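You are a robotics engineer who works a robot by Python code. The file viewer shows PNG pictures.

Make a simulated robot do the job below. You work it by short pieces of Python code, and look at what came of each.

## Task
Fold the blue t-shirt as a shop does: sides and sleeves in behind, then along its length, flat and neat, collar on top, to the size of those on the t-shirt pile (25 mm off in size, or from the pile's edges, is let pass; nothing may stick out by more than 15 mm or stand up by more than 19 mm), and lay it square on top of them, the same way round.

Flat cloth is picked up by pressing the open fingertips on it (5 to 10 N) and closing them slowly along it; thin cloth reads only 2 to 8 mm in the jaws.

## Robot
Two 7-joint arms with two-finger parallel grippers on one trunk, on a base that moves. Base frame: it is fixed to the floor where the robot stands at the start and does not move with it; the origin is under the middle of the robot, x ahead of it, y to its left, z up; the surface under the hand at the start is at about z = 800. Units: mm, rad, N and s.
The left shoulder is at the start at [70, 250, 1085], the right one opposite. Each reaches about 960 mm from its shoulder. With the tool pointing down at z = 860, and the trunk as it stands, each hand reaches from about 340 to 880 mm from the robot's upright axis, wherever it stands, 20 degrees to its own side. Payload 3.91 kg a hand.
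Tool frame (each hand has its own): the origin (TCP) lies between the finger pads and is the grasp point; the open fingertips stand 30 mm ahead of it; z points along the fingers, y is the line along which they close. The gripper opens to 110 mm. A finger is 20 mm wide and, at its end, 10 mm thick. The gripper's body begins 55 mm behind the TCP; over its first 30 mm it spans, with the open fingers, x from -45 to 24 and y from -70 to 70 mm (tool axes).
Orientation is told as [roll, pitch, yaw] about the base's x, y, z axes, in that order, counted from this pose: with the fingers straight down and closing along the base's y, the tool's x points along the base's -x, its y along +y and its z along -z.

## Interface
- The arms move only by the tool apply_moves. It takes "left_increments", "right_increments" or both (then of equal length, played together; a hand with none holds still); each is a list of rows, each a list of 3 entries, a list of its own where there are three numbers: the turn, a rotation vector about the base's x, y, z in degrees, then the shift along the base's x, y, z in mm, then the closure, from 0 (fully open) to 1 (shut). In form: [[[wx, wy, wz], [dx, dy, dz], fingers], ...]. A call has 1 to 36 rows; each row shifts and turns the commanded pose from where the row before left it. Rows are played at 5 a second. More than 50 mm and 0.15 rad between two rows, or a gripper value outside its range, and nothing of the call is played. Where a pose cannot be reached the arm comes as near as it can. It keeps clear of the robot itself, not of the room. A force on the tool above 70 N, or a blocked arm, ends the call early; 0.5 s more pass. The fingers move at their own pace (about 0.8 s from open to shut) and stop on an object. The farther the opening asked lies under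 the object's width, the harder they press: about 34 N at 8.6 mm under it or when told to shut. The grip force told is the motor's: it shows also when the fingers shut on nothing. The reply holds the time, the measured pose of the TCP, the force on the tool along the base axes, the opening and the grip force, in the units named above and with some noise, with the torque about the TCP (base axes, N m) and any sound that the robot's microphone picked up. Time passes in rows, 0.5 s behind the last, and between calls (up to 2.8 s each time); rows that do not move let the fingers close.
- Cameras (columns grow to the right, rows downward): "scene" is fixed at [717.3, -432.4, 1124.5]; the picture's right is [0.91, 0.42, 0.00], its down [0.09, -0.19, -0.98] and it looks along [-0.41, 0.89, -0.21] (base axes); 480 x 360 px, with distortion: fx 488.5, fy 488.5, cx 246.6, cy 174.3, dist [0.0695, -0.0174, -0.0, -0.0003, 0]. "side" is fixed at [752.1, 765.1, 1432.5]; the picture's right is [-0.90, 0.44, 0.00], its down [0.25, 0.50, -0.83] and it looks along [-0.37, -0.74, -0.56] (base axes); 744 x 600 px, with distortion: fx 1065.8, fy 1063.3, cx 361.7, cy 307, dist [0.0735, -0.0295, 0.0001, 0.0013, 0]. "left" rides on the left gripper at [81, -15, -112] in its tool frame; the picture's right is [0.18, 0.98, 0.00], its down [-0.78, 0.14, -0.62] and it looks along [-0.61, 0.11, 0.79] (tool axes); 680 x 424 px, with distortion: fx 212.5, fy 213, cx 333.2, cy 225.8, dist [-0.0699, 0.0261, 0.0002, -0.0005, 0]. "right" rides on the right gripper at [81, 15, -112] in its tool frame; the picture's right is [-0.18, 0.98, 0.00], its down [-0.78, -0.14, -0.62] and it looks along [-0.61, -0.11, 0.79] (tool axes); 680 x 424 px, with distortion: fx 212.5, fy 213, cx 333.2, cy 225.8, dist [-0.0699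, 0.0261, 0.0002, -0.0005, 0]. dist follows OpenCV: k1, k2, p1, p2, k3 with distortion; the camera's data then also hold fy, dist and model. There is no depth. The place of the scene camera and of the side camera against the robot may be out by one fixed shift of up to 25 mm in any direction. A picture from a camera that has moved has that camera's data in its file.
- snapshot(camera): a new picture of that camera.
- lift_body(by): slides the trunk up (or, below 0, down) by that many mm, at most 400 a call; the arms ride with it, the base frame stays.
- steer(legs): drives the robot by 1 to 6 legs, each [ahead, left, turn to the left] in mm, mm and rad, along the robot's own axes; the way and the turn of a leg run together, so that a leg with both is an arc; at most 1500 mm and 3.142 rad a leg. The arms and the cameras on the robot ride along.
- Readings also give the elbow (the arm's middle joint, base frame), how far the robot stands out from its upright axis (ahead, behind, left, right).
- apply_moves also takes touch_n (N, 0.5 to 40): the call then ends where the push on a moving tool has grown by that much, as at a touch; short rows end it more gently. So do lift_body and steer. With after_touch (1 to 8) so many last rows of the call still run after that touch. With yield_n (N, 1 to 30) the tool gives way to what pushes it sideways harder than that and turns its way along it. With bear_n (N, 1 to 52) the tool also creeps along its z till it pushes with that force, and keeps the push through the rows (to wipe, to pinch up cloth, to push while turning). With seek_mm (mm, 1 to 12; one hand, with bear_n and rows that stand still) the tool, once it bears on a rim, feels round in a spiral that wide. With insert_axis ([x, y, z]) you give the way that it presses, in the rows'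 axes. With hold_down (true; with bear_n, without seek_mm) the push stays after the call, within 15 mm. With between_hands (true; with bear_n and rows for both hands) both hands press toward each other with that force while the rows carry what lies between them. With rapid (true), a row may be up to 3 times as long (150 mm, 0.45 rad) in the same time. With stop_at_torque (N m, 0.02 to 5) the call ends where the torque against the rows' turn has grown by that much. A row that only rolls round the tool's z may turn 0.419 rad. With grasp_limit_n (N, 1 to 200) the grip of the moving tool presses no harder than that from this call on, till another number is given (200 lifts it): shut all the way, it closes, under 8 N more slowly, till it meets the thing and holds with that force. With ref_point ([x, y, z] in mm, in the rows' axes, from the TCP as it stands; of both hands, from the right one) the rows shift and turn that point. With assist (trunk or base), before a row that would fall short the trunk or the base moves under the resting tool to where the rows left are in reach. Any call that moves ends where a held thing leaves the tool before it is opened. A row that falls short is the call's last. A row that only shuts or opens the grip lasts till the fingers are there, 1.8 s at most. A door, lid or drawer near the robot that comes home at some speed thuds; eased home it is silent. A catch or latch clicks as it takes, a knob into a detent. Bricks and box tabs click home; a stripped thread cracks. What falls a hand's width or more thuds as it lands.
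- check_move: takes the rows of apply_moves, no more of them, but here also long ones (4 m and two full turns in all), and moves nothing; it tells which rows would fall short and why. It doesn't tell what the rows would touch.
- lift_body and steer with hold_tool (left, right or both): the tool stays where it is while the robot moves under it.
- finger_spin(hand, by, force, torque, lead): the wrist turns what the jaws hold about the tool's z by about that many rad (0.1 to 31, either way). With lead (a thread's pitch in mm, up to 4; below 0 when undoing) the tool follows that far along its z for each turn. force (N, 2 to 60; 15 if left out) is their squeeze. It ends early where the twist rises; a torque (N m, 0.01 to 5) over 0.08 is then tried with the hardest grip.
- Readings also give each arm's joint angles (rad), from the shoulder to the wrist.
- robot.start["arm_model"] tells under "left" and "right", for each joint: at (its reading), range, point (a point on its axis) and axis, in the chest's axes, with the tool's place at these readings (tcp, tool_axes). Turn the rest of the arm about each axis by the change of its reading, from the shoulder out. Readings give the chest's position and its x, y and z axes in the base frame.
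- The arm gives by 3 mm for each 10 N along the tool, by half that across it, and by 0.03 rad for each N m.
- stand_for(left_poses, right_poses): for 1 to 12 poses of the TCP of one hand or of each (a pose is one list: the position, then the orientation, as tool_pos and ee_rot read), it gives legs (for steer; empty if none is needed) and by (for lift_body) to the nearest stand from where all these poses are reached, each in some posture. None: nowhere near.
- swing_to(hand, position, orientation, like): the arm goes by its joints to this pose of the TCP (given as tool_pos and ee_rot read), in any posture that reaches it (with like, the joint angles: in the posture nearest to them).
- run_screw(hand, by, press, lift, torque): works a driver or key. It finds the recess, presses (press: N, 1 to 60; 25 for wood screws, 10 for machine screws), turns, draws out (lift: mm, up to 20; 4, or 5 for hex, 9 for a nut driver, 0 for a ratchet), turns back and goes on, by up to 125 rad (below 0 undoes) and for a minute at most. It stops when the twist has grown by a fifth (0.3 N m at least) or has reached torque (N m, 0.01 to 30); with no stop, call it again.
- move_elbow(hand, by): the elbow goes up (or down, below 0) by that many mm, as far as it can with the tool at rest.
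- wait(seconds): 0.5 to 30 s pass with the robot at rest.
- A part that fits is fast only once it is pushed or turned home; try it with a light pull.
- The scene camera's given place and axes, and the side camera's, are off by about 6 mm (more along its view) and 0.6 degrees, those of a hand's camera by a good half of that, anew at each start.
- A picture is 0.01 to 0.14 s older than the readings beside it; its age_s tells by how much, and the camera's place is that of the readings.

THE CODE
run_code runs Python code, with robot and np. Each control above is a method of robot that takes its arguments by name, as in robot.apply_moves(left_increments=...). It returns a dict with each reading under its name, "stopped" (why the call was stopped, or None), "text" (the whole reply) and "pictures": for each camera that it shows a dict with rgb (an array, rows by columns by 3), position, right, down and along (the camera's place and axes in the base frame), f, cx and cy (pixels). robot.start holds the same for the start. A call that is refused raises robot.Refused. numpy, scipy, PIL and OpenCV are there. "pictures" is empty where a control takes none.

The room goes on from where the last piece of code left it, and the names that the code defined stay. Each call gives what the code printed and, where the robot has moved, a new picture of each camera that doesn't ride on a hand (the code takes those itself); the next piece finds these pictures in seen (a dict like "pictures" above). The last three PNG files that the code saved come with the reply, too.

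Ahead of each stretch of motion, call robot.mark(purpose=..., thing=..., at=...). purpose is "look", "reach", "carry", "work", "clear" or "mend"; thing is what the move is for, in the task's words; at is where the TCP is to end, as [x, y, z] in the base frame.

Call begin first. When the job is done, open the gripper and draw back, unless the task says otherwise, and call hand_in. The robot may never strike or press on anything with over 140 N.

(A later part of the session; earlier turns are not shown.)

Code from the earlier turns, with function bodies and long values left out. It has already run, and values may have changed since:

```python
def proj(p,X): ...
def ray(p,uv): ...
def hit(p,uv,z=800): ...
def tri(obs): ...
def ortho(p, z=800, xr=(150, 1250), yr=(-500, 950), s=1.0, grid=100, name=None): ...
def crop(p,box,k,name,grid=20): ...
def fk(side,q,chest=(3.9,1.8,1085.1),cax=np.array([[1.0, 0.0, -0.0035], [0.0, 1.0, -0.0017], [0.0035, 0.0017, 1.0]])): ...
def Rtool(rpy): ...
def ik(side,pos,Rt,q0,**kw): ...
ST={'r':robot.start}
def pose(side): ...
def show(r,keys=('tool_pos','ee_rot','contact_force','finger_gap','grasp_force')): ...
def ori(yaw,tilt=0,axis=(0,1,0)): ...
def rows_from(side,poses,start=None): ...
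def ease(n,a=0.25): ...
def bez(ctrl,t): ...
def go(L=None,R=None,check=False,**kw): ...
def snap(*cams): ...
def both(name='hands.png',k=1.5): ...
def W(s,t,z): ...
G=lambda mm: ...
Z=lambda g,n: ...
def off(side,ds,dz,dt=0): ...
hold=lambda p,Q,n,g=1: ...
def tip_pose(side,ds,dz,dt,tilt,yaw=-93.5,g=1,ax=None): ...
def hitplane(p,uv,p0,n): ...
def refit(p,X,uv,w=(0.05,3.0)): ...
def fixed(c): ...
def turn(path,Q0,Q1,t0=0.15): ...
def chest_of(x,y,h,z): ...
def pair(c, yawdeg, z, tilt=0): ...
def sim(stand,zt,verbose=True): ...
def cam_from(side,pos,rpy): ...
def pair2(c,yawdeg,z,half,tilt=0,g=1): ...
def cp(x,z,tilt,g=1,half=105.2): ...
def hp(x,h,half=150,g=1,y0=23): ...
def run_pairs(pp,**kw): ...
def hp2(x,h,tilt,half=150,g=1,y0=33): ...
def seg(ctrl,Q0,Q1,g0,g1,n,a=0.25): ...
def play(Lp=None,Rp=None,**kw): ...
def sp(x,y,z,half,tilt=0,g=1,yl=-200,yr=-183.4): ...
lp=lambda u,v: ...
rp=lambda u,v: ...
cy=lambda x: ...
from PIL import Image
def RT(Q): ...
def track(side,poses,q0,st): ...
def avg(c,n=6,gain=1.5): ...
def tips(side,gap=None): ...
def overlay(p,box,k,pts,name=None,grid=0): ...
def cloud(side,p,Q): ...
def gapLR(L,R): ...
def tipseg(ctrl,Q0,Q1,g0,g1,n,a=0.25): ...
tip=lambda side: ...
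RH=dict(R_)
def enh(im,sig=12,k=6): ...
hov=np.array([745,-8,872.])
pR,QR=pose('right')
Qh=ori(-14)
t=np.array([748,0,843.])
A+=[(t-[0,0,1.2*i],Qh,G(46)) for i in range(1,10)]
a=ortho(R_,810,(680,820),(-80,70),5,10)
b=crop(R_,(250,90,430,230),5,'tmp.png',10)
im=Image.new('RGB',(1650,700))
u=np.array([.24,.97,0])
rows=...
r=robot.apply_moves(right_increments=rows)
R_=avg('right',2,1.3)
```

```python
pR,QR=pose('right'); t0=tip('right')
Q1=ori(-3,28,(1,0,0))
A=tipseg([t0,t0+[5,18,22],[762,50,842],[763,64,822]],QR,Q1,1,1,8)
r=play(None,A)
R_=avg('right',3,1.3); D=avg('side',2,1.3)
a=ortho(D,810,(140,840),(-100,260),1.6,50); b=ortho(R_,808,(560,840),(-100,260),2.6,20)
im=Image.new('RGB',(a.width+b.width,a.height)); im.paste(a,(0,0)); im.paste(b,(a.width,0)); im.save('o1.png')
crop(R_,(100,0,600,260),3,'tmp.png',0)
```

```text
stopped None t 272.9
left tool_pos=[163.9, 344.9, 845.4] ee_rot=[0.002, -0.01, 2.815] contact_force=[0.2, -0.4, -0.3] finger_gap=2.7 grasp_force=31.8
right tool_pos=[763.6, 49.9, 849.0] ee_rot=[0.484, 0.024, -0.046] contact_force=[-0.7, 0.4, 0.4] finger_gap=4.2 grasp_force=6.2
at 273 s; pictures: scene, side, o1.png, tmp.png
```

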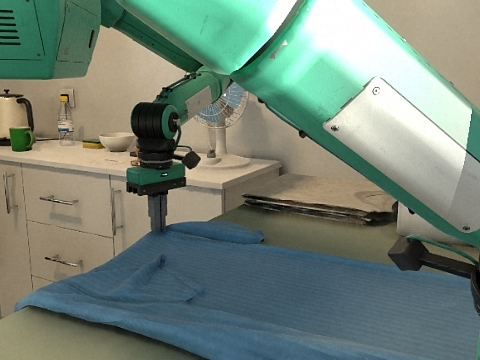

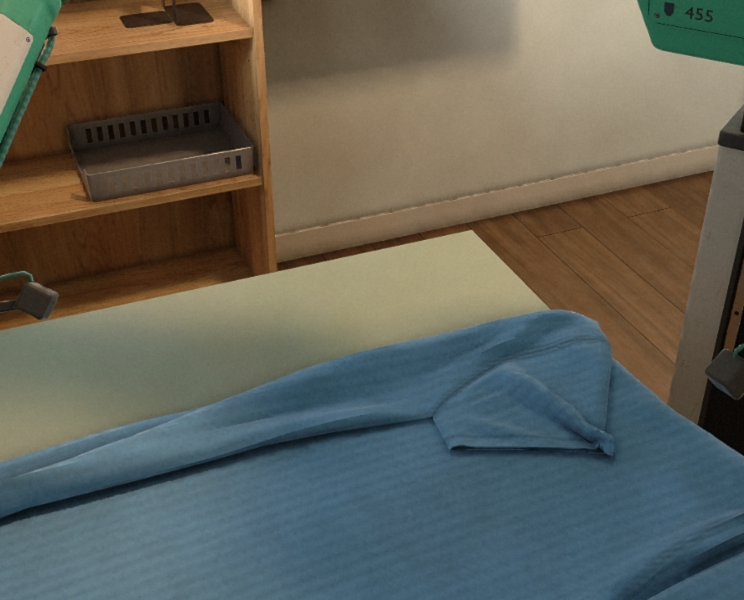

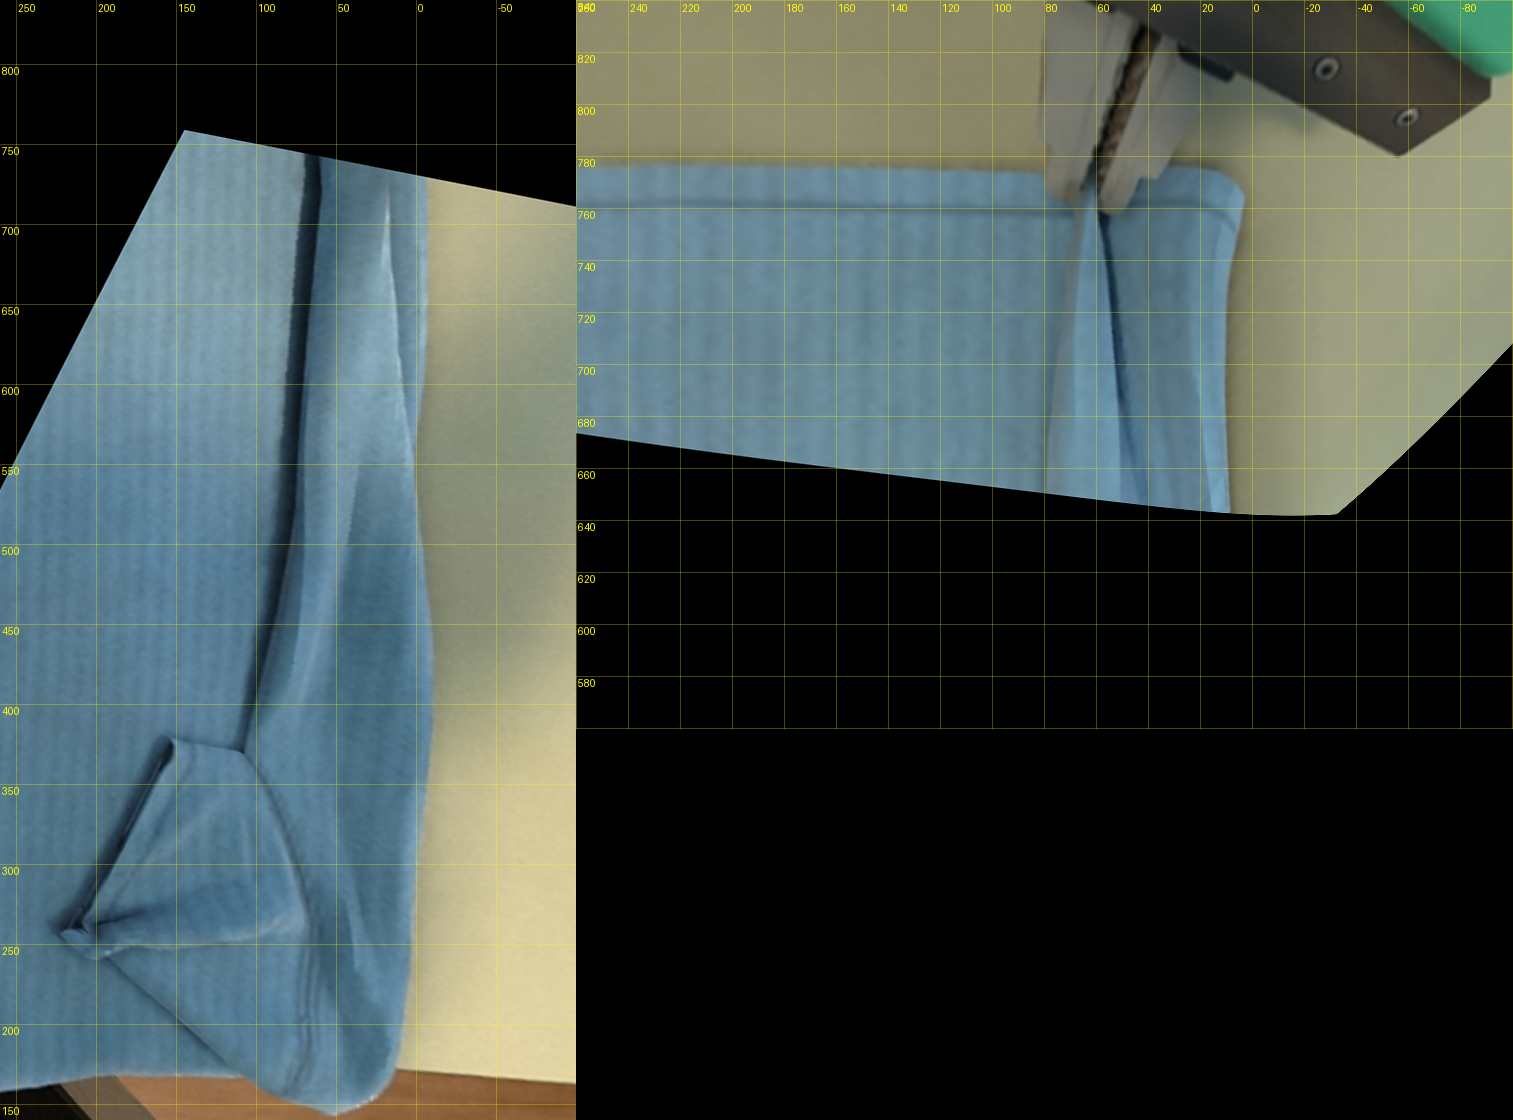

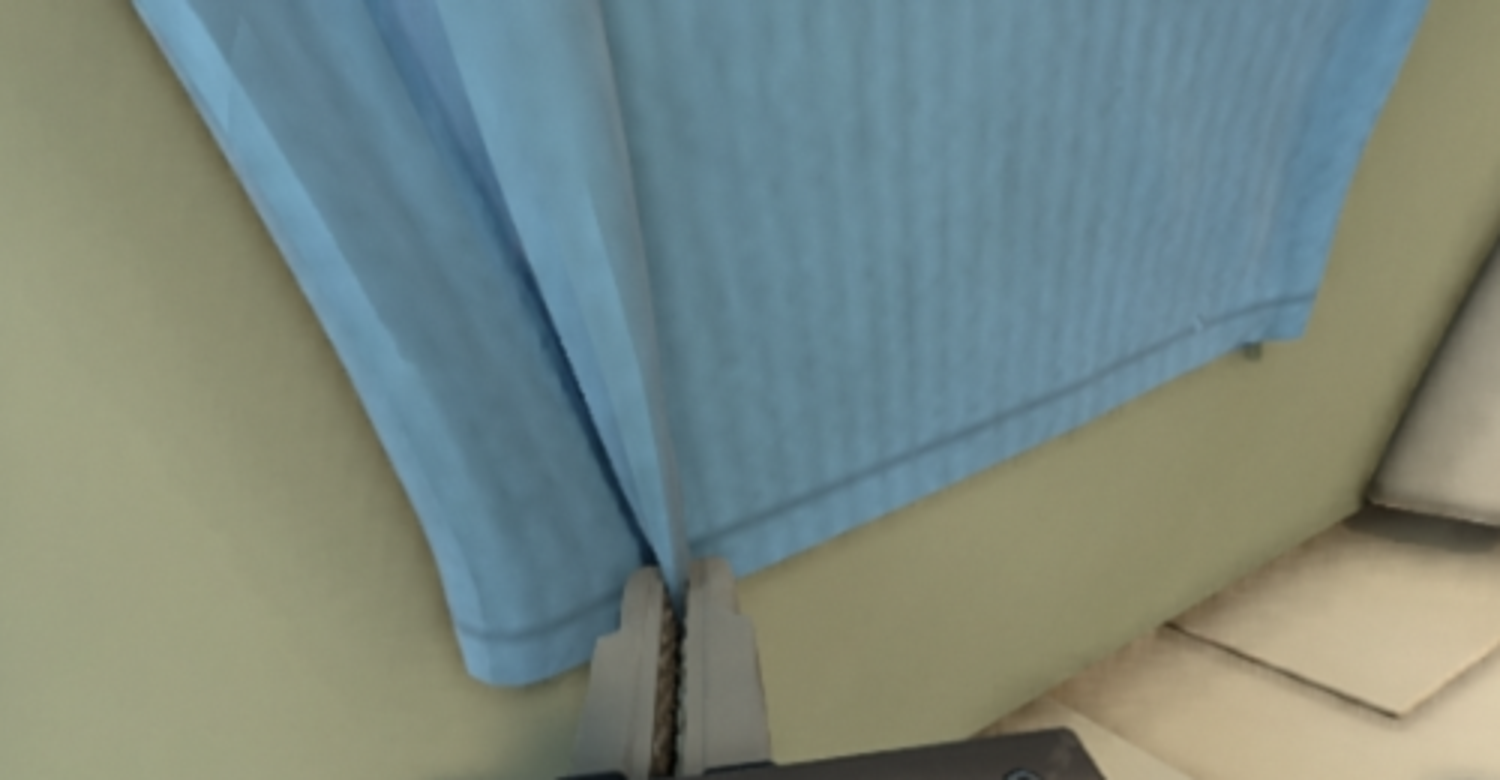

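```python
pR,QR=pose('right'); t0=tip('right')
A=tipseg([t0,[763,56,815],[762,46,814]],QR,QR,1,1,3)
p1=A[-1][0]; u=QR.apply([0,1,0])
A+=[(p1+7*u,QR,G(18)),(p1+16*u,QR,G(36))]
Qh=ori(-3); hov=np.array([752,338,885.]); p2=p1+16*u
B=seg([p2,p2+[0,10,70],[745,250,950],hov],QR,Qh,G(36),G(56),11)
r=play(None,A)
robot.mark(purpose='reach',thing='blue t-shirt, left hem corner',at=[763,345,835])
r=play(None,B)
R_=avg('right',4,1.3); D=avg('side',2,1.3)
a=ortho(D,810,(140,840),(-100,260),1.6,50); b=ortho(R_,808,(600,840),(-20,420),2.2,20)
im=Image.new('RGB',(a.width+b.width,a.height)); im.paste(a,(0,0)); im.paste(b,(a.width,0)); im.paste(crop(R_,(240,80,430,195),5,'tmp.png',10),(a.width,b.height)); im.save('o1.png')
crop(R_,(0,0,680,300),2,'tmp.png',0)
```

```text
stopped None t 274.7
left tool_pos=[164.2, 344.8, 845.3] ee_rot=[0.002, -0.01, 2.815] contact_force=[-0.1, -0.5, -0.4] finger_gap=2.7 grasp_force=31.9
right tool_pos=[762.4, 45.5, 848.0] ee_rot=[0.484, 0.026, -0.038] contact_force=[0.1, 0.4, 0.2] finger_gap=36.5 grasp_force=0.1
stopped None t 278.1
left tool_pos=[163.6, 345.6, 845.2] ee_rot=[0.004, -0.008, 2.815] contact_force=[0.1, -0.2, -0.5] finger_gap=2.7 grasp_force=31.8
right tool_pos=[752.5, 338.6, 884.8] ee_rot=[0.002, -0.002, -0.056] contact_force=[0.0, 0.7, 0.0] finger_gap=55.5 grasp_force=0.1
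at 278 s; pictures: scene, side, o1.png, tmp.png
```

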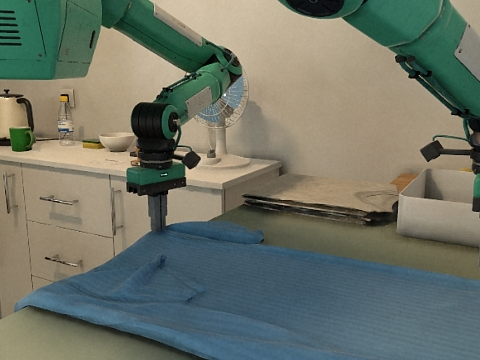

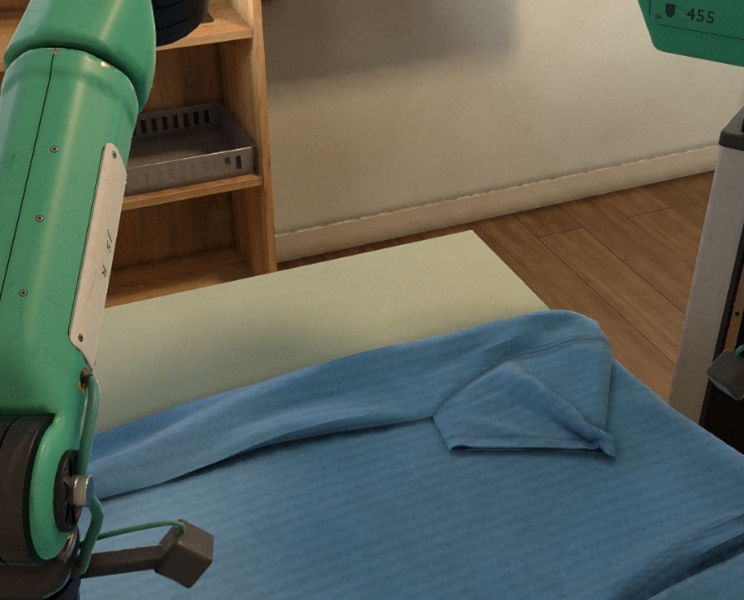

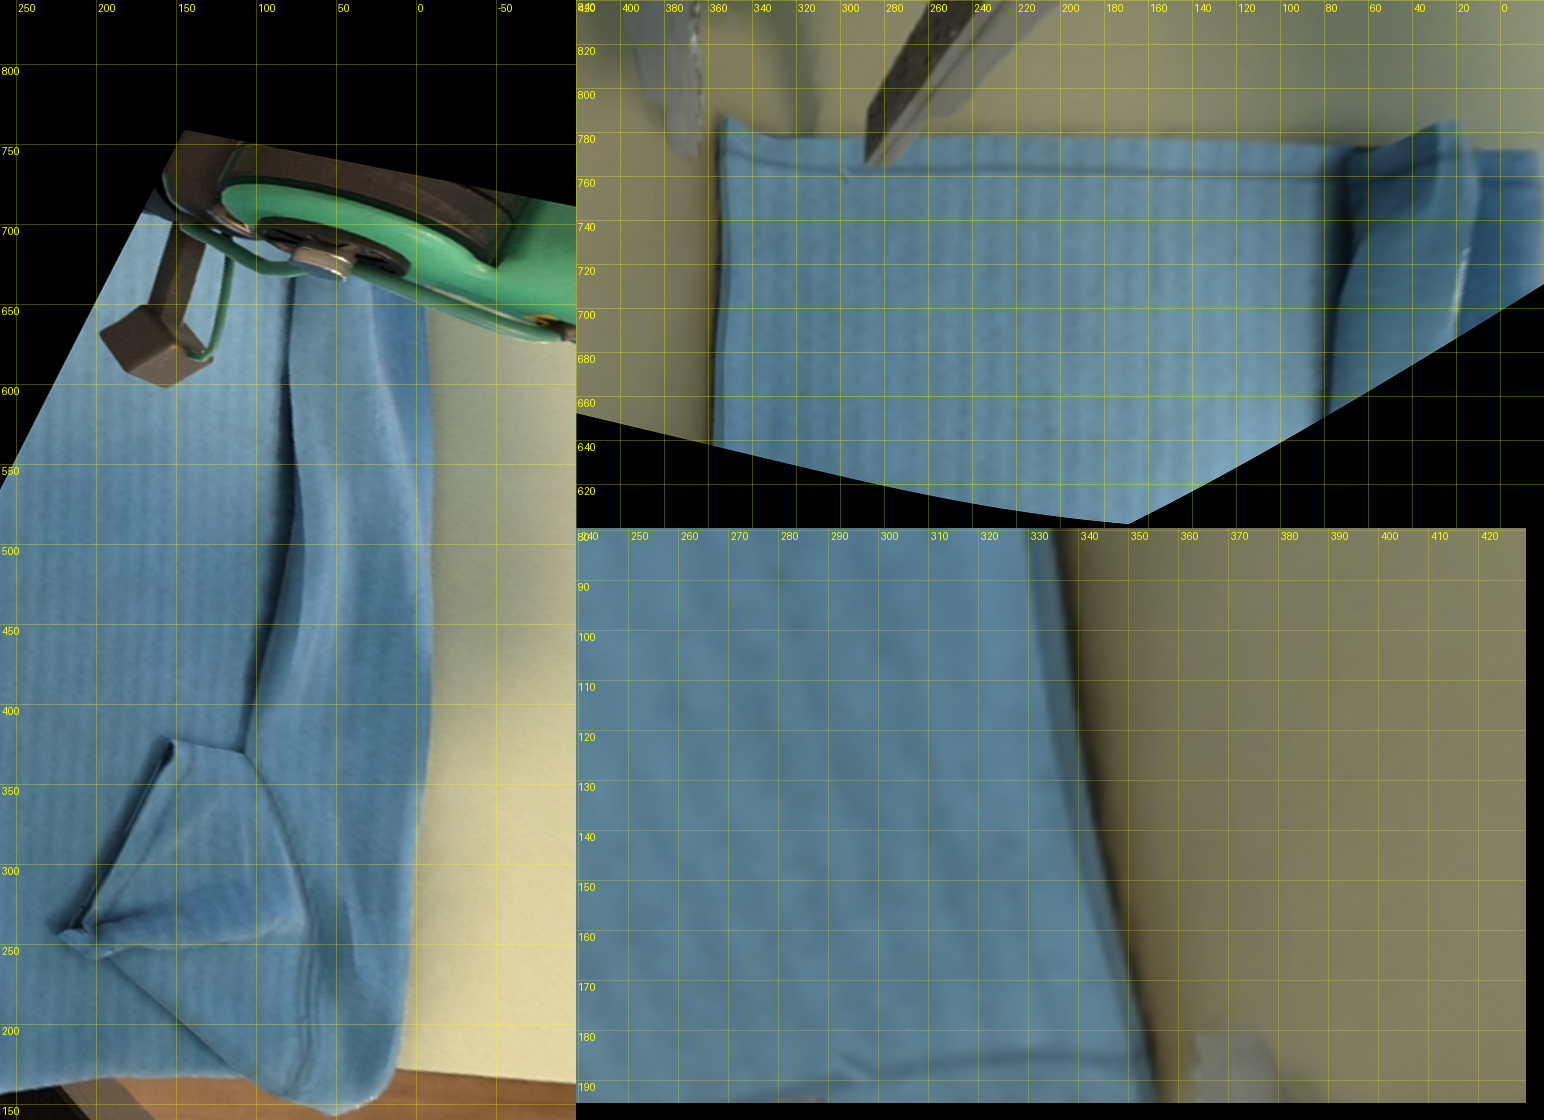

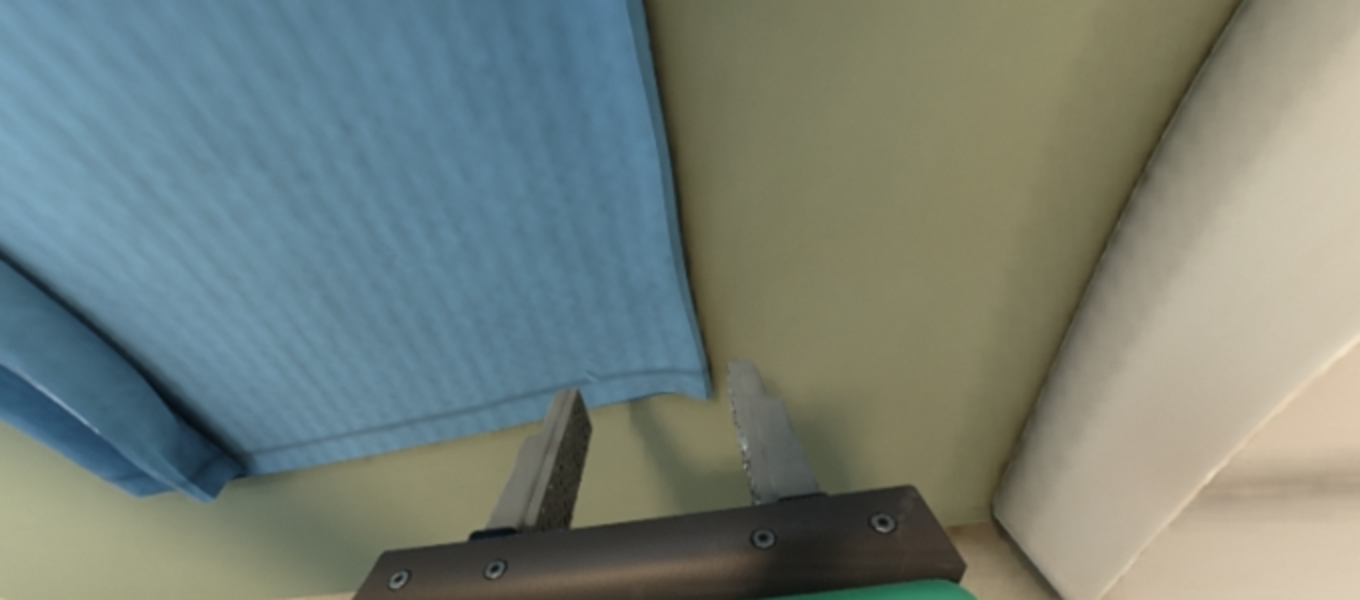

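```python
pR,QR=pose('right'); Qh=ori(-2)
t=np.array([763,356,841.])
A=seg([pR,[763,356,868],t],QR,Qh,G(56),G(36),4)
A+=[(t-[0,0,1.2*i],Qh,G(36)) for i in range(1,10)]
r=play(None,A,touch_n=3)
R_=avg('right',3,1.3)
a=ortho(R_,808,(690,830),(280,430),5,10); b=crop(R_,(250,90,430,230),5,'tmp.png',10)
im=Image.new('RGB',(1650,700)); im.paste(a,(0,0)); im.paste(b,(750,0)); im.save('tmp.png')
```

```text
stopped stopped in row 13 (right hand): the force on the tool changed by as much as was asked; the commanded pose now lies on the row's line, as far along as the tool got t 282.8
left tool_pos=[163.5, 345.7, 845.2] ee_rot=[0.004, -0.008, 2.815] contact_force=[0.2, -0.4, -0.4] finger_gap=2.7 grasp_force=31.9
right tool_pos=[763.2, 355.9, 831.6] ee_rot=[0.0, -0.002, -0.031] contact_force=[0.6, -0.1, 2.3] finger_gap=36.5 grasp_force=0.6
at 283 s; pictures: scene, side, tmp.png
```

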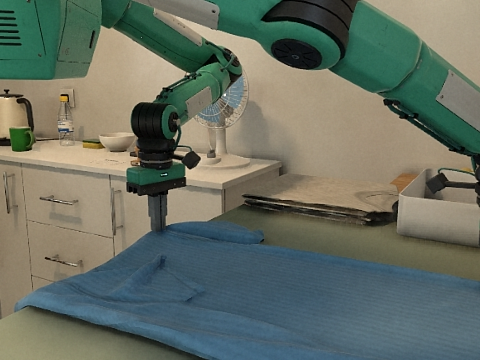

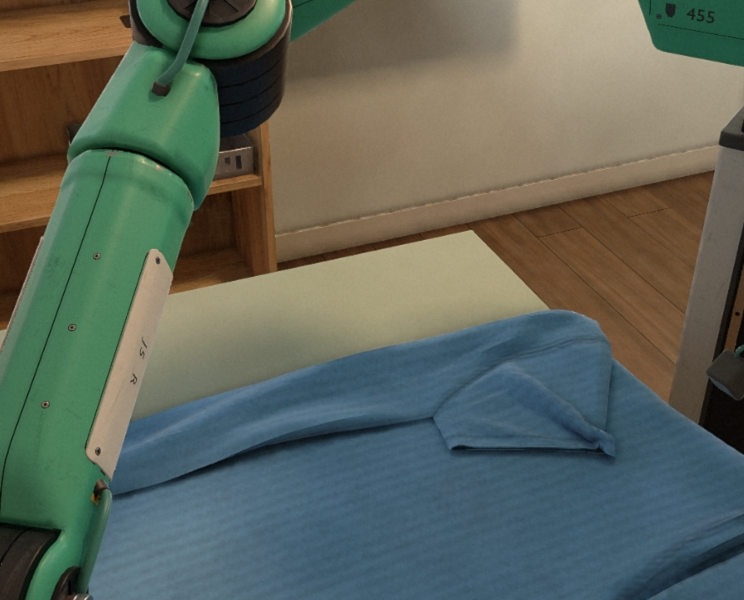

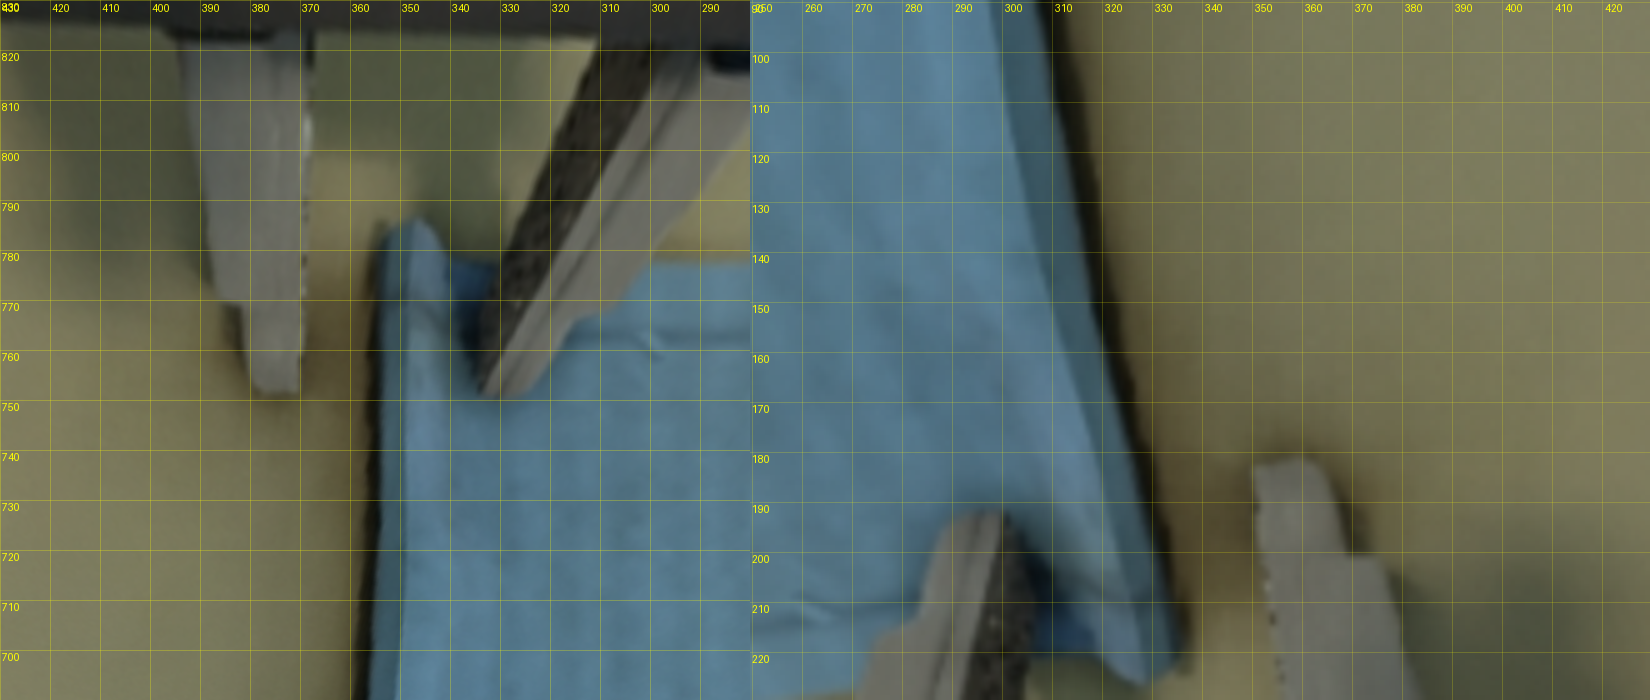

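```python
robot.mark(purpose='work',thing='blue t-shirt, left side',at=[760,218,845])
u=np.array([.03,1,0])
rows=[[[0,0,0],(-3.2*u+[0,0,0.3 if i==0 else 0]).tolist(),G(g)] for i,g in enumerate((29,22,15,8))]+[[[0,0,0],[0,-1,0.3],1],[[0,0,0],[0,0,0],1],[[0,0,0],[0,-1,7],1],[[0,0,0],[0,-3,9],1]]
r=robot.apply_moves(right_increments=rows); ST['r']=r; show(r)
R_=avg('right',2,1.3)
crop(R_,(180,20,500,250),4,'tmp.png',0)
Q=pose('left')[1]; print(tip('left'),tip('right'),r['left_elbow'],r['right_elbow'])
```

```text
stopped None t 284.8
left tool_pos=[163.5, 345.6, 845.3] ee_rot=[0.004, -0.008, 2.815] contact_force=[-0.1, -0.3, -0.4] finger_gap=2.7 grasp_force=32.0
right tool_pos=[762.3, 338.0, 848.7] ee_rot=[-0.003, 0.0, -0.03] contact_force=[0.2, 1.0, 0.3] finger_gap=2.3 grasp_force=26.4
[163.23 345.56 815.3 ] [762.3  337.91 818.7 ] [109.8, 697.1, 1133.1] [560.1, 73.8, 1212.2]
at 285 s; pictures: scene, side, tmp.png
```

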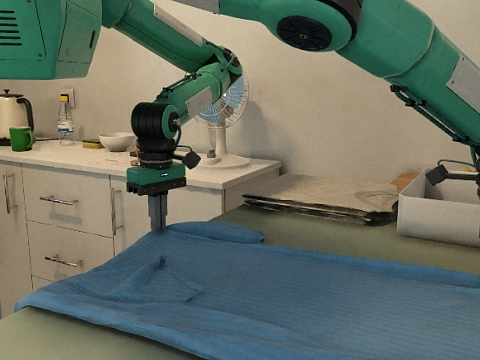

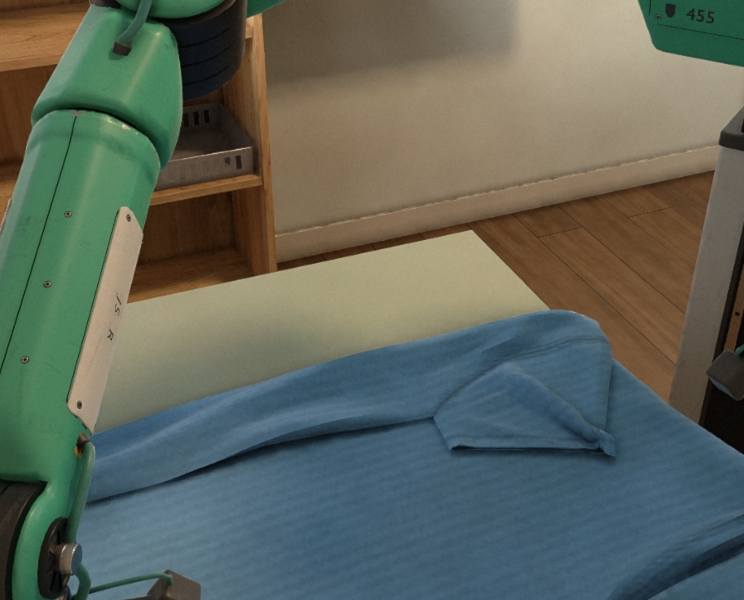

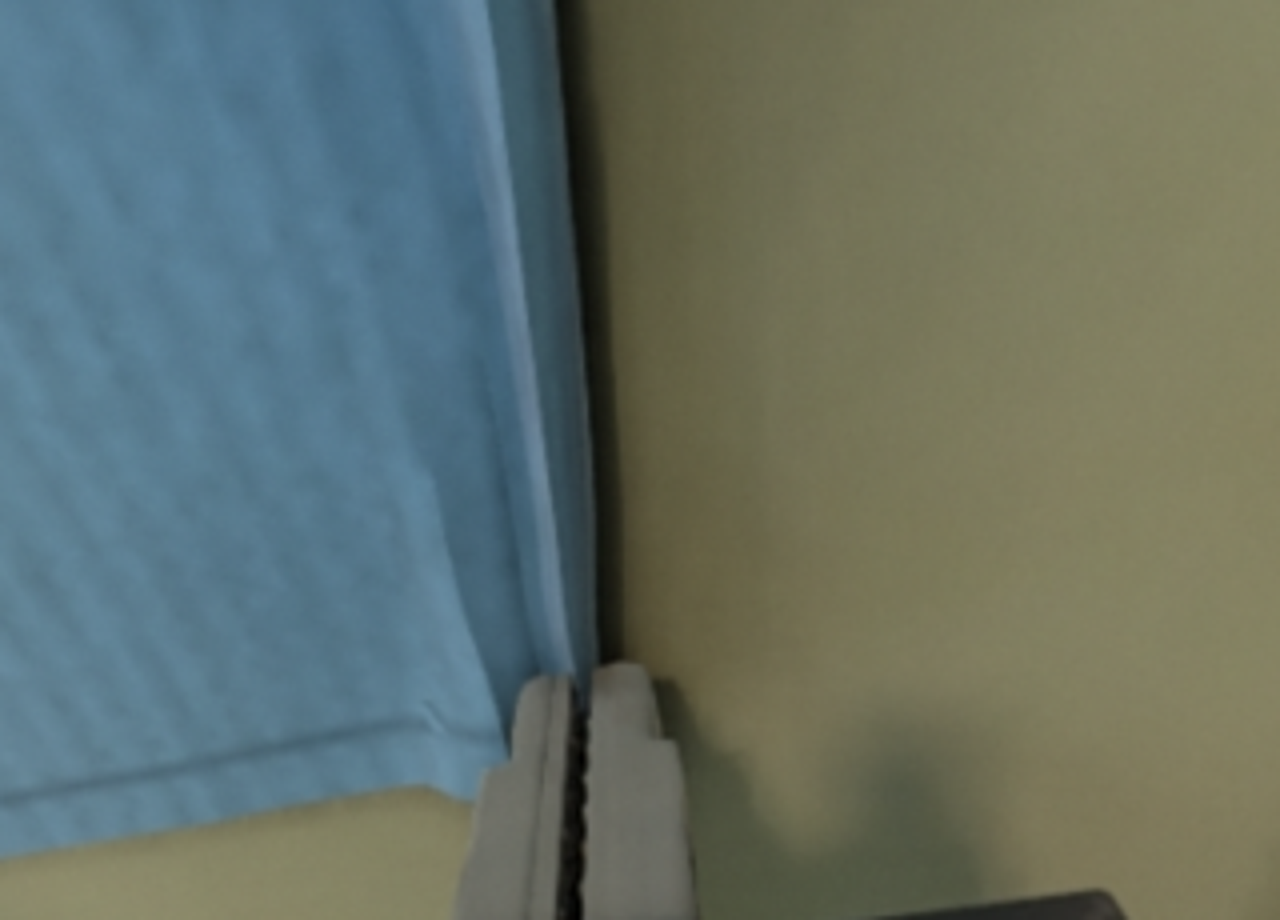

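```python
pL,QL=pose('left'); pR,QR=pose('right'); tl,tr=tip('left'),tip('right')
QL1=ori(-186); QR1=ori(-2,32,(1,0,0))
Lp=tipseg([tl,[161,330,878],[160,250,880],[160,233,824]],QL,QL1,1,1,13)
Rp=tipseg([tr,[765,322,878],[764,236,880],[763,218,824]],QR,QR1,1,1,13)
r=play(Lp,Rp)
if r:
    R_=avg('right',3,1.3); D=avg('side',2,1.3); S=avg('scene',3,1.3); L_=avg('left',2,1.3)
    a=ortho(S,810,(100,840),(-50,480),1.4,50); b=ortho(R_,810,(600,840),(-20,340),2.2,20); c=ortho(L_,810,(100,340),(100,460),2.2,20)
    im=Image.new('RGB',(a.width+b.width,1060)); im.paste(a,(0,0)); im.paste(b,(a.width,0)); im.paste(c,(a.width,530)); im.save('o1.png')
    crop(S,(0,170,480,360),3,'c1.png',0); both()
```

```text
stopped None t 288.6
left tool_pos=[160.7, 232.8, 853.7] ee_rot=[0.0, -0.002, 3.032] contact_force=[0.4, -0.1, -0.3] finger_gap=2.7 grasp_force=32.0
right tool_pos=[763.3, 201.7, 849.3] ee_rot=[0.562, 0.023, -0.033] contact_force=[-0.4, 0.8, 0.2] finger_gap=2.3 grasp_force=26.0
at 289 s; pictures: scene, side, o1.png, c1.png, hands.png
```

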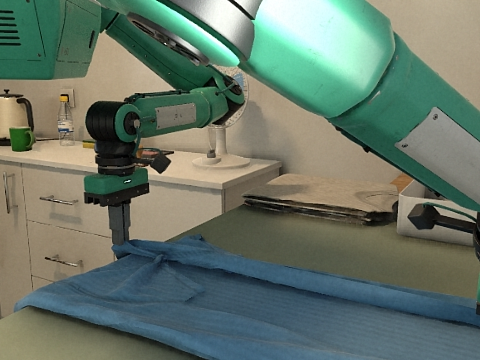

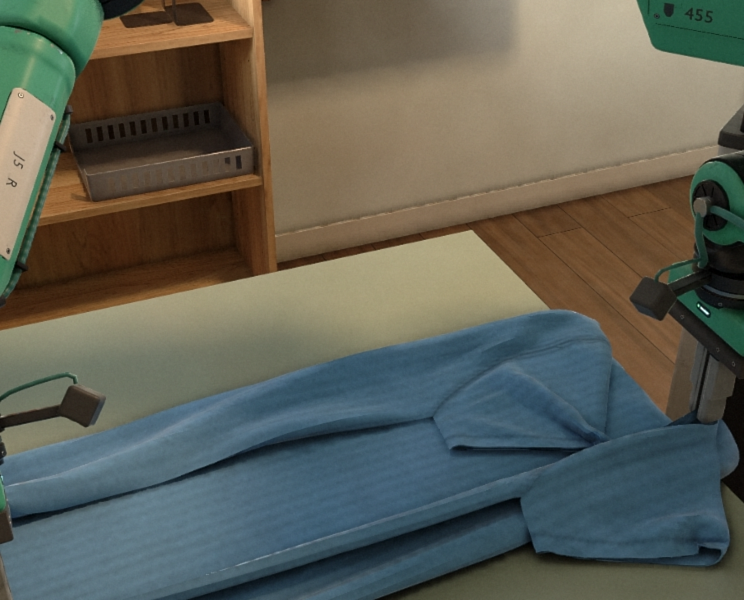

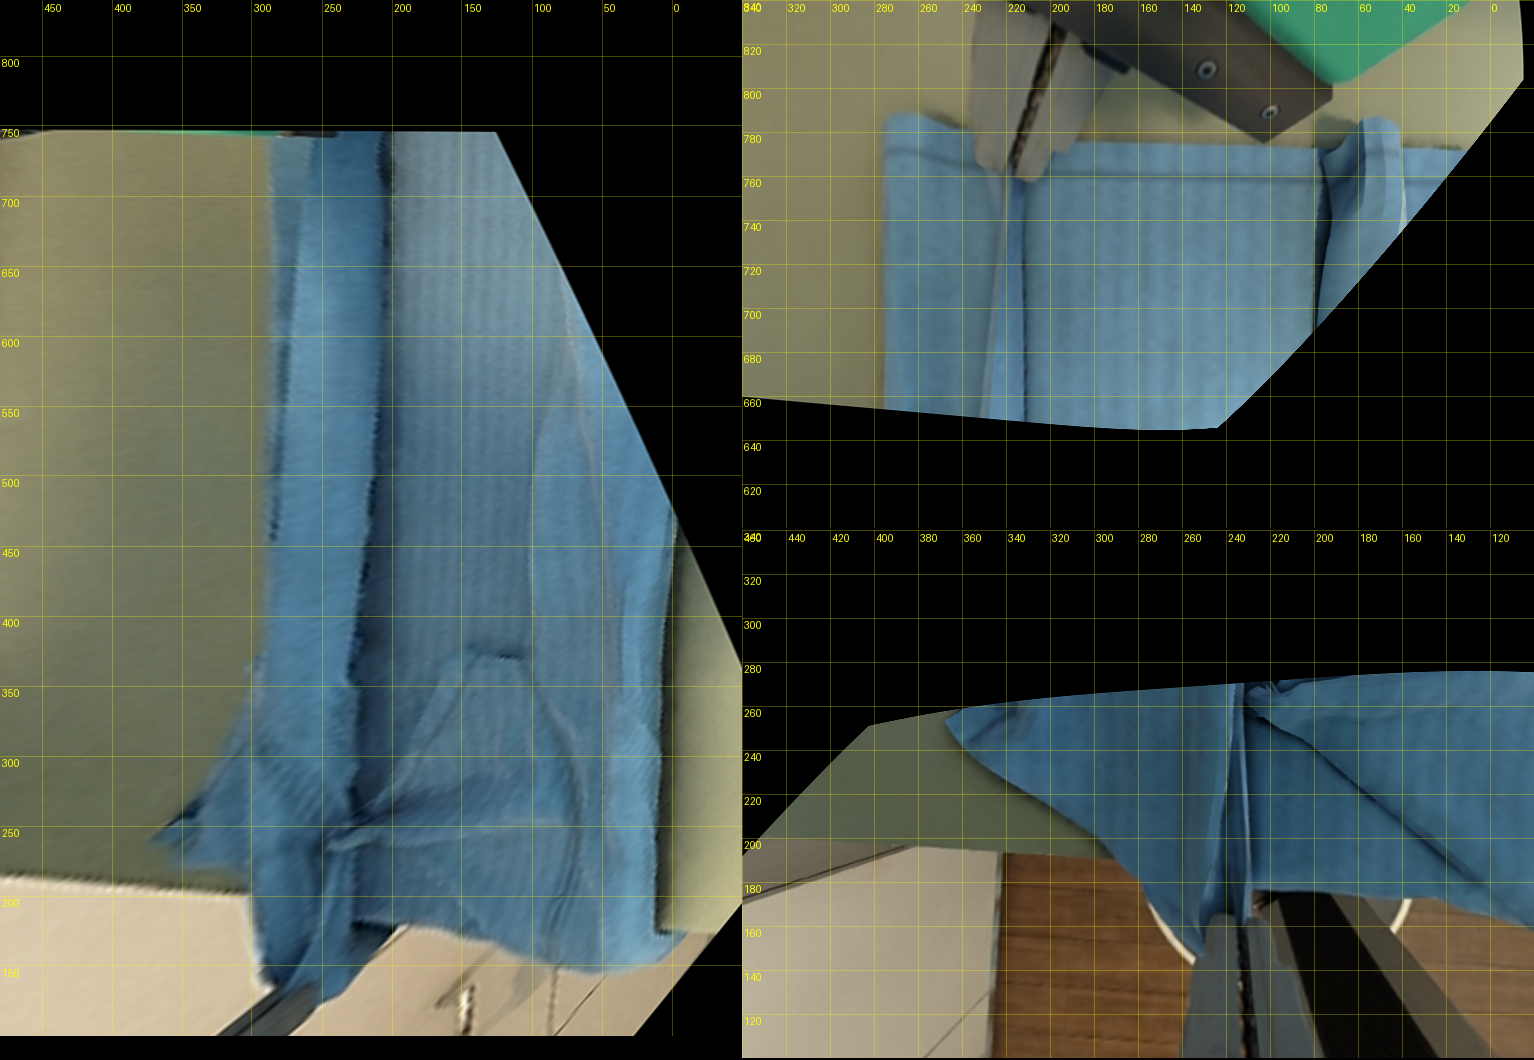

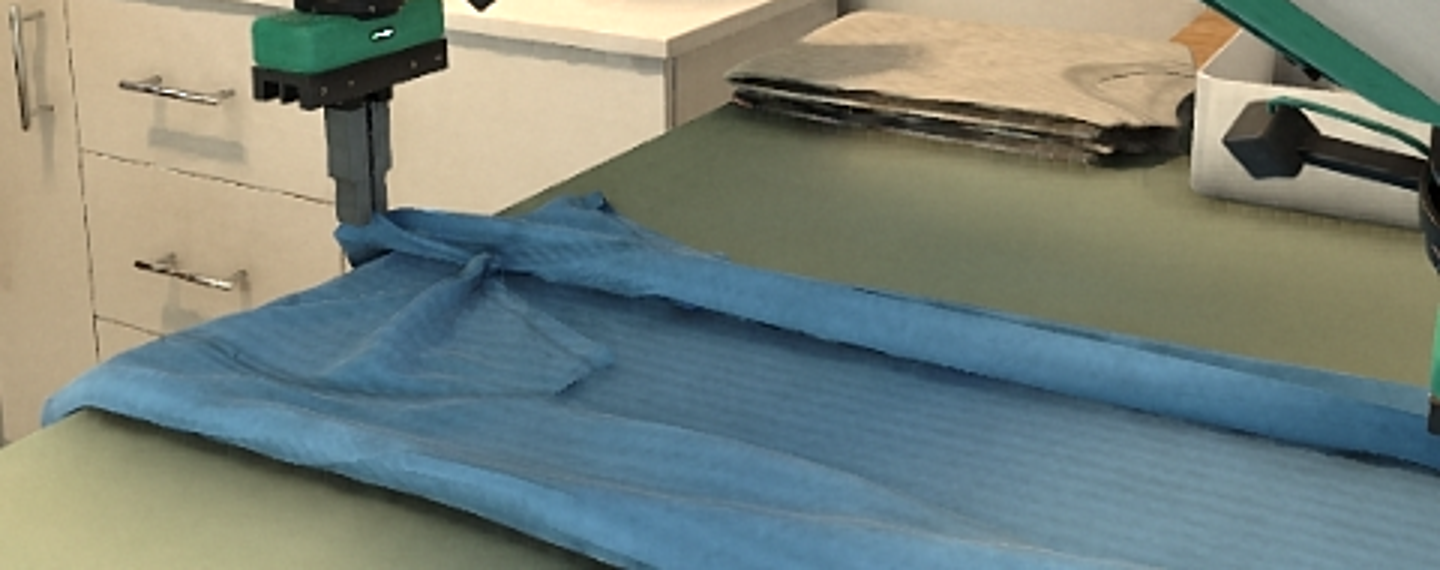

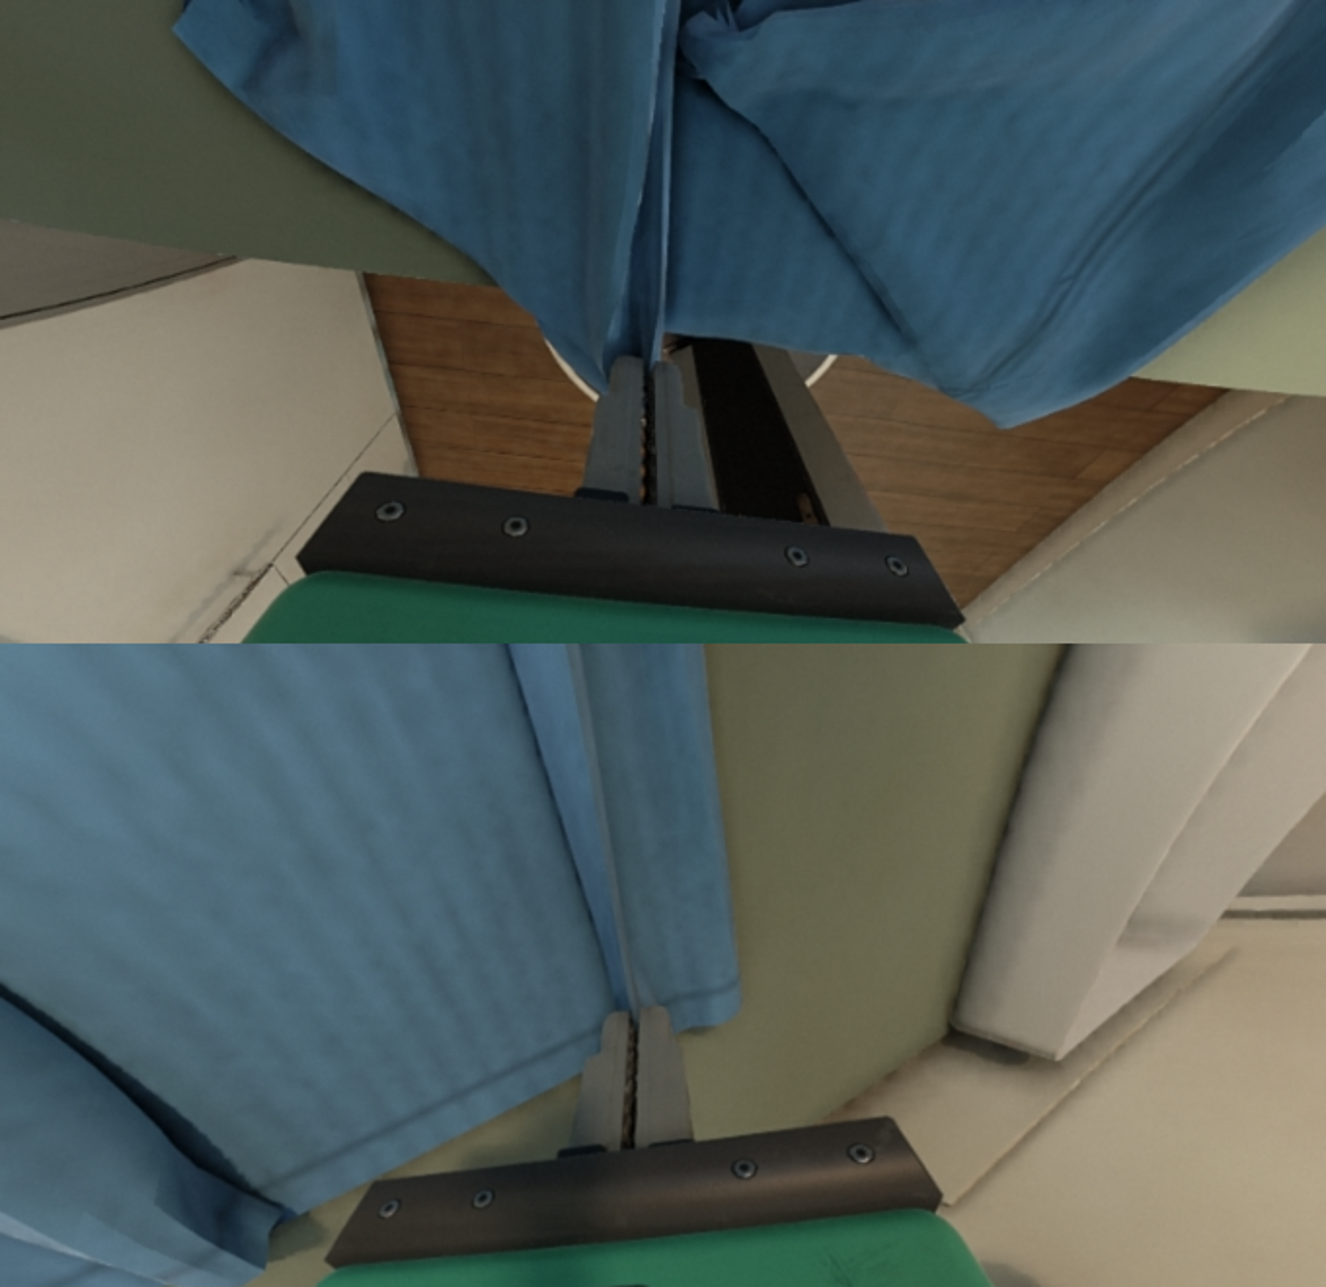

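```python
D=avg('side',4,1.3); S=avg('scene',6,1.4); L_=avg('left',3,1.5)
a=ortho(D,804,(120,660),(-30,420),1.7,20); b=crop(D,(660,480,744,580),7,'tmp.png',10); c=crop(S,(175,225,225,250),12,'tmp.png',5); d=crop(L_,(70,0,190,70),5,'tmp.png',10)
im=Image.new('RGB',(1400,1360)); im.paste(a,(0,0)); im.paste(b,(780,0)); im.paste(c,(780,710)); im.paste(d,(780,1010)); im.save('tmp.png')
r=ST['r']; qL=np.array(r['left_joint angles']); print(qL,r['left_elbow'])
pL,QL=pose('left')
for lean in(-30,-15,0,15):
    Q0=ori(-184); Q1=ori(-184,lean,(1,0,0))
    A=tipseg([tip('left'),[200,280,900],[255,345,806]],QL,Q0,1,1,8)+tipseg([[255,345,806],[250,330,930],[245,120,930],[243,75,820]],Q0,Q1,1,1,14)
    print(lean,robot.check_move(left_increments=rows_from('left',A))['text'][:400])
```

```text
[ 0.91  0.21 -2.03  2.2   0.71 -1.55 -1.63] [161.7, 602.0, 1067.1]
-30 every row is in reach
-15 every row is in reach
0 every row is in reach
15 left hand would fall short: row 18, 19 (row 18: the arm would meet the robot's body; short by 20.0 mm and 0.017 rad; the last pose is in reach with the trunk moved by -550.0 mm; with assist the robot looks for a place from which the rows are in reach)
at 289 s; pictures: scene, side, tmp.png
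```

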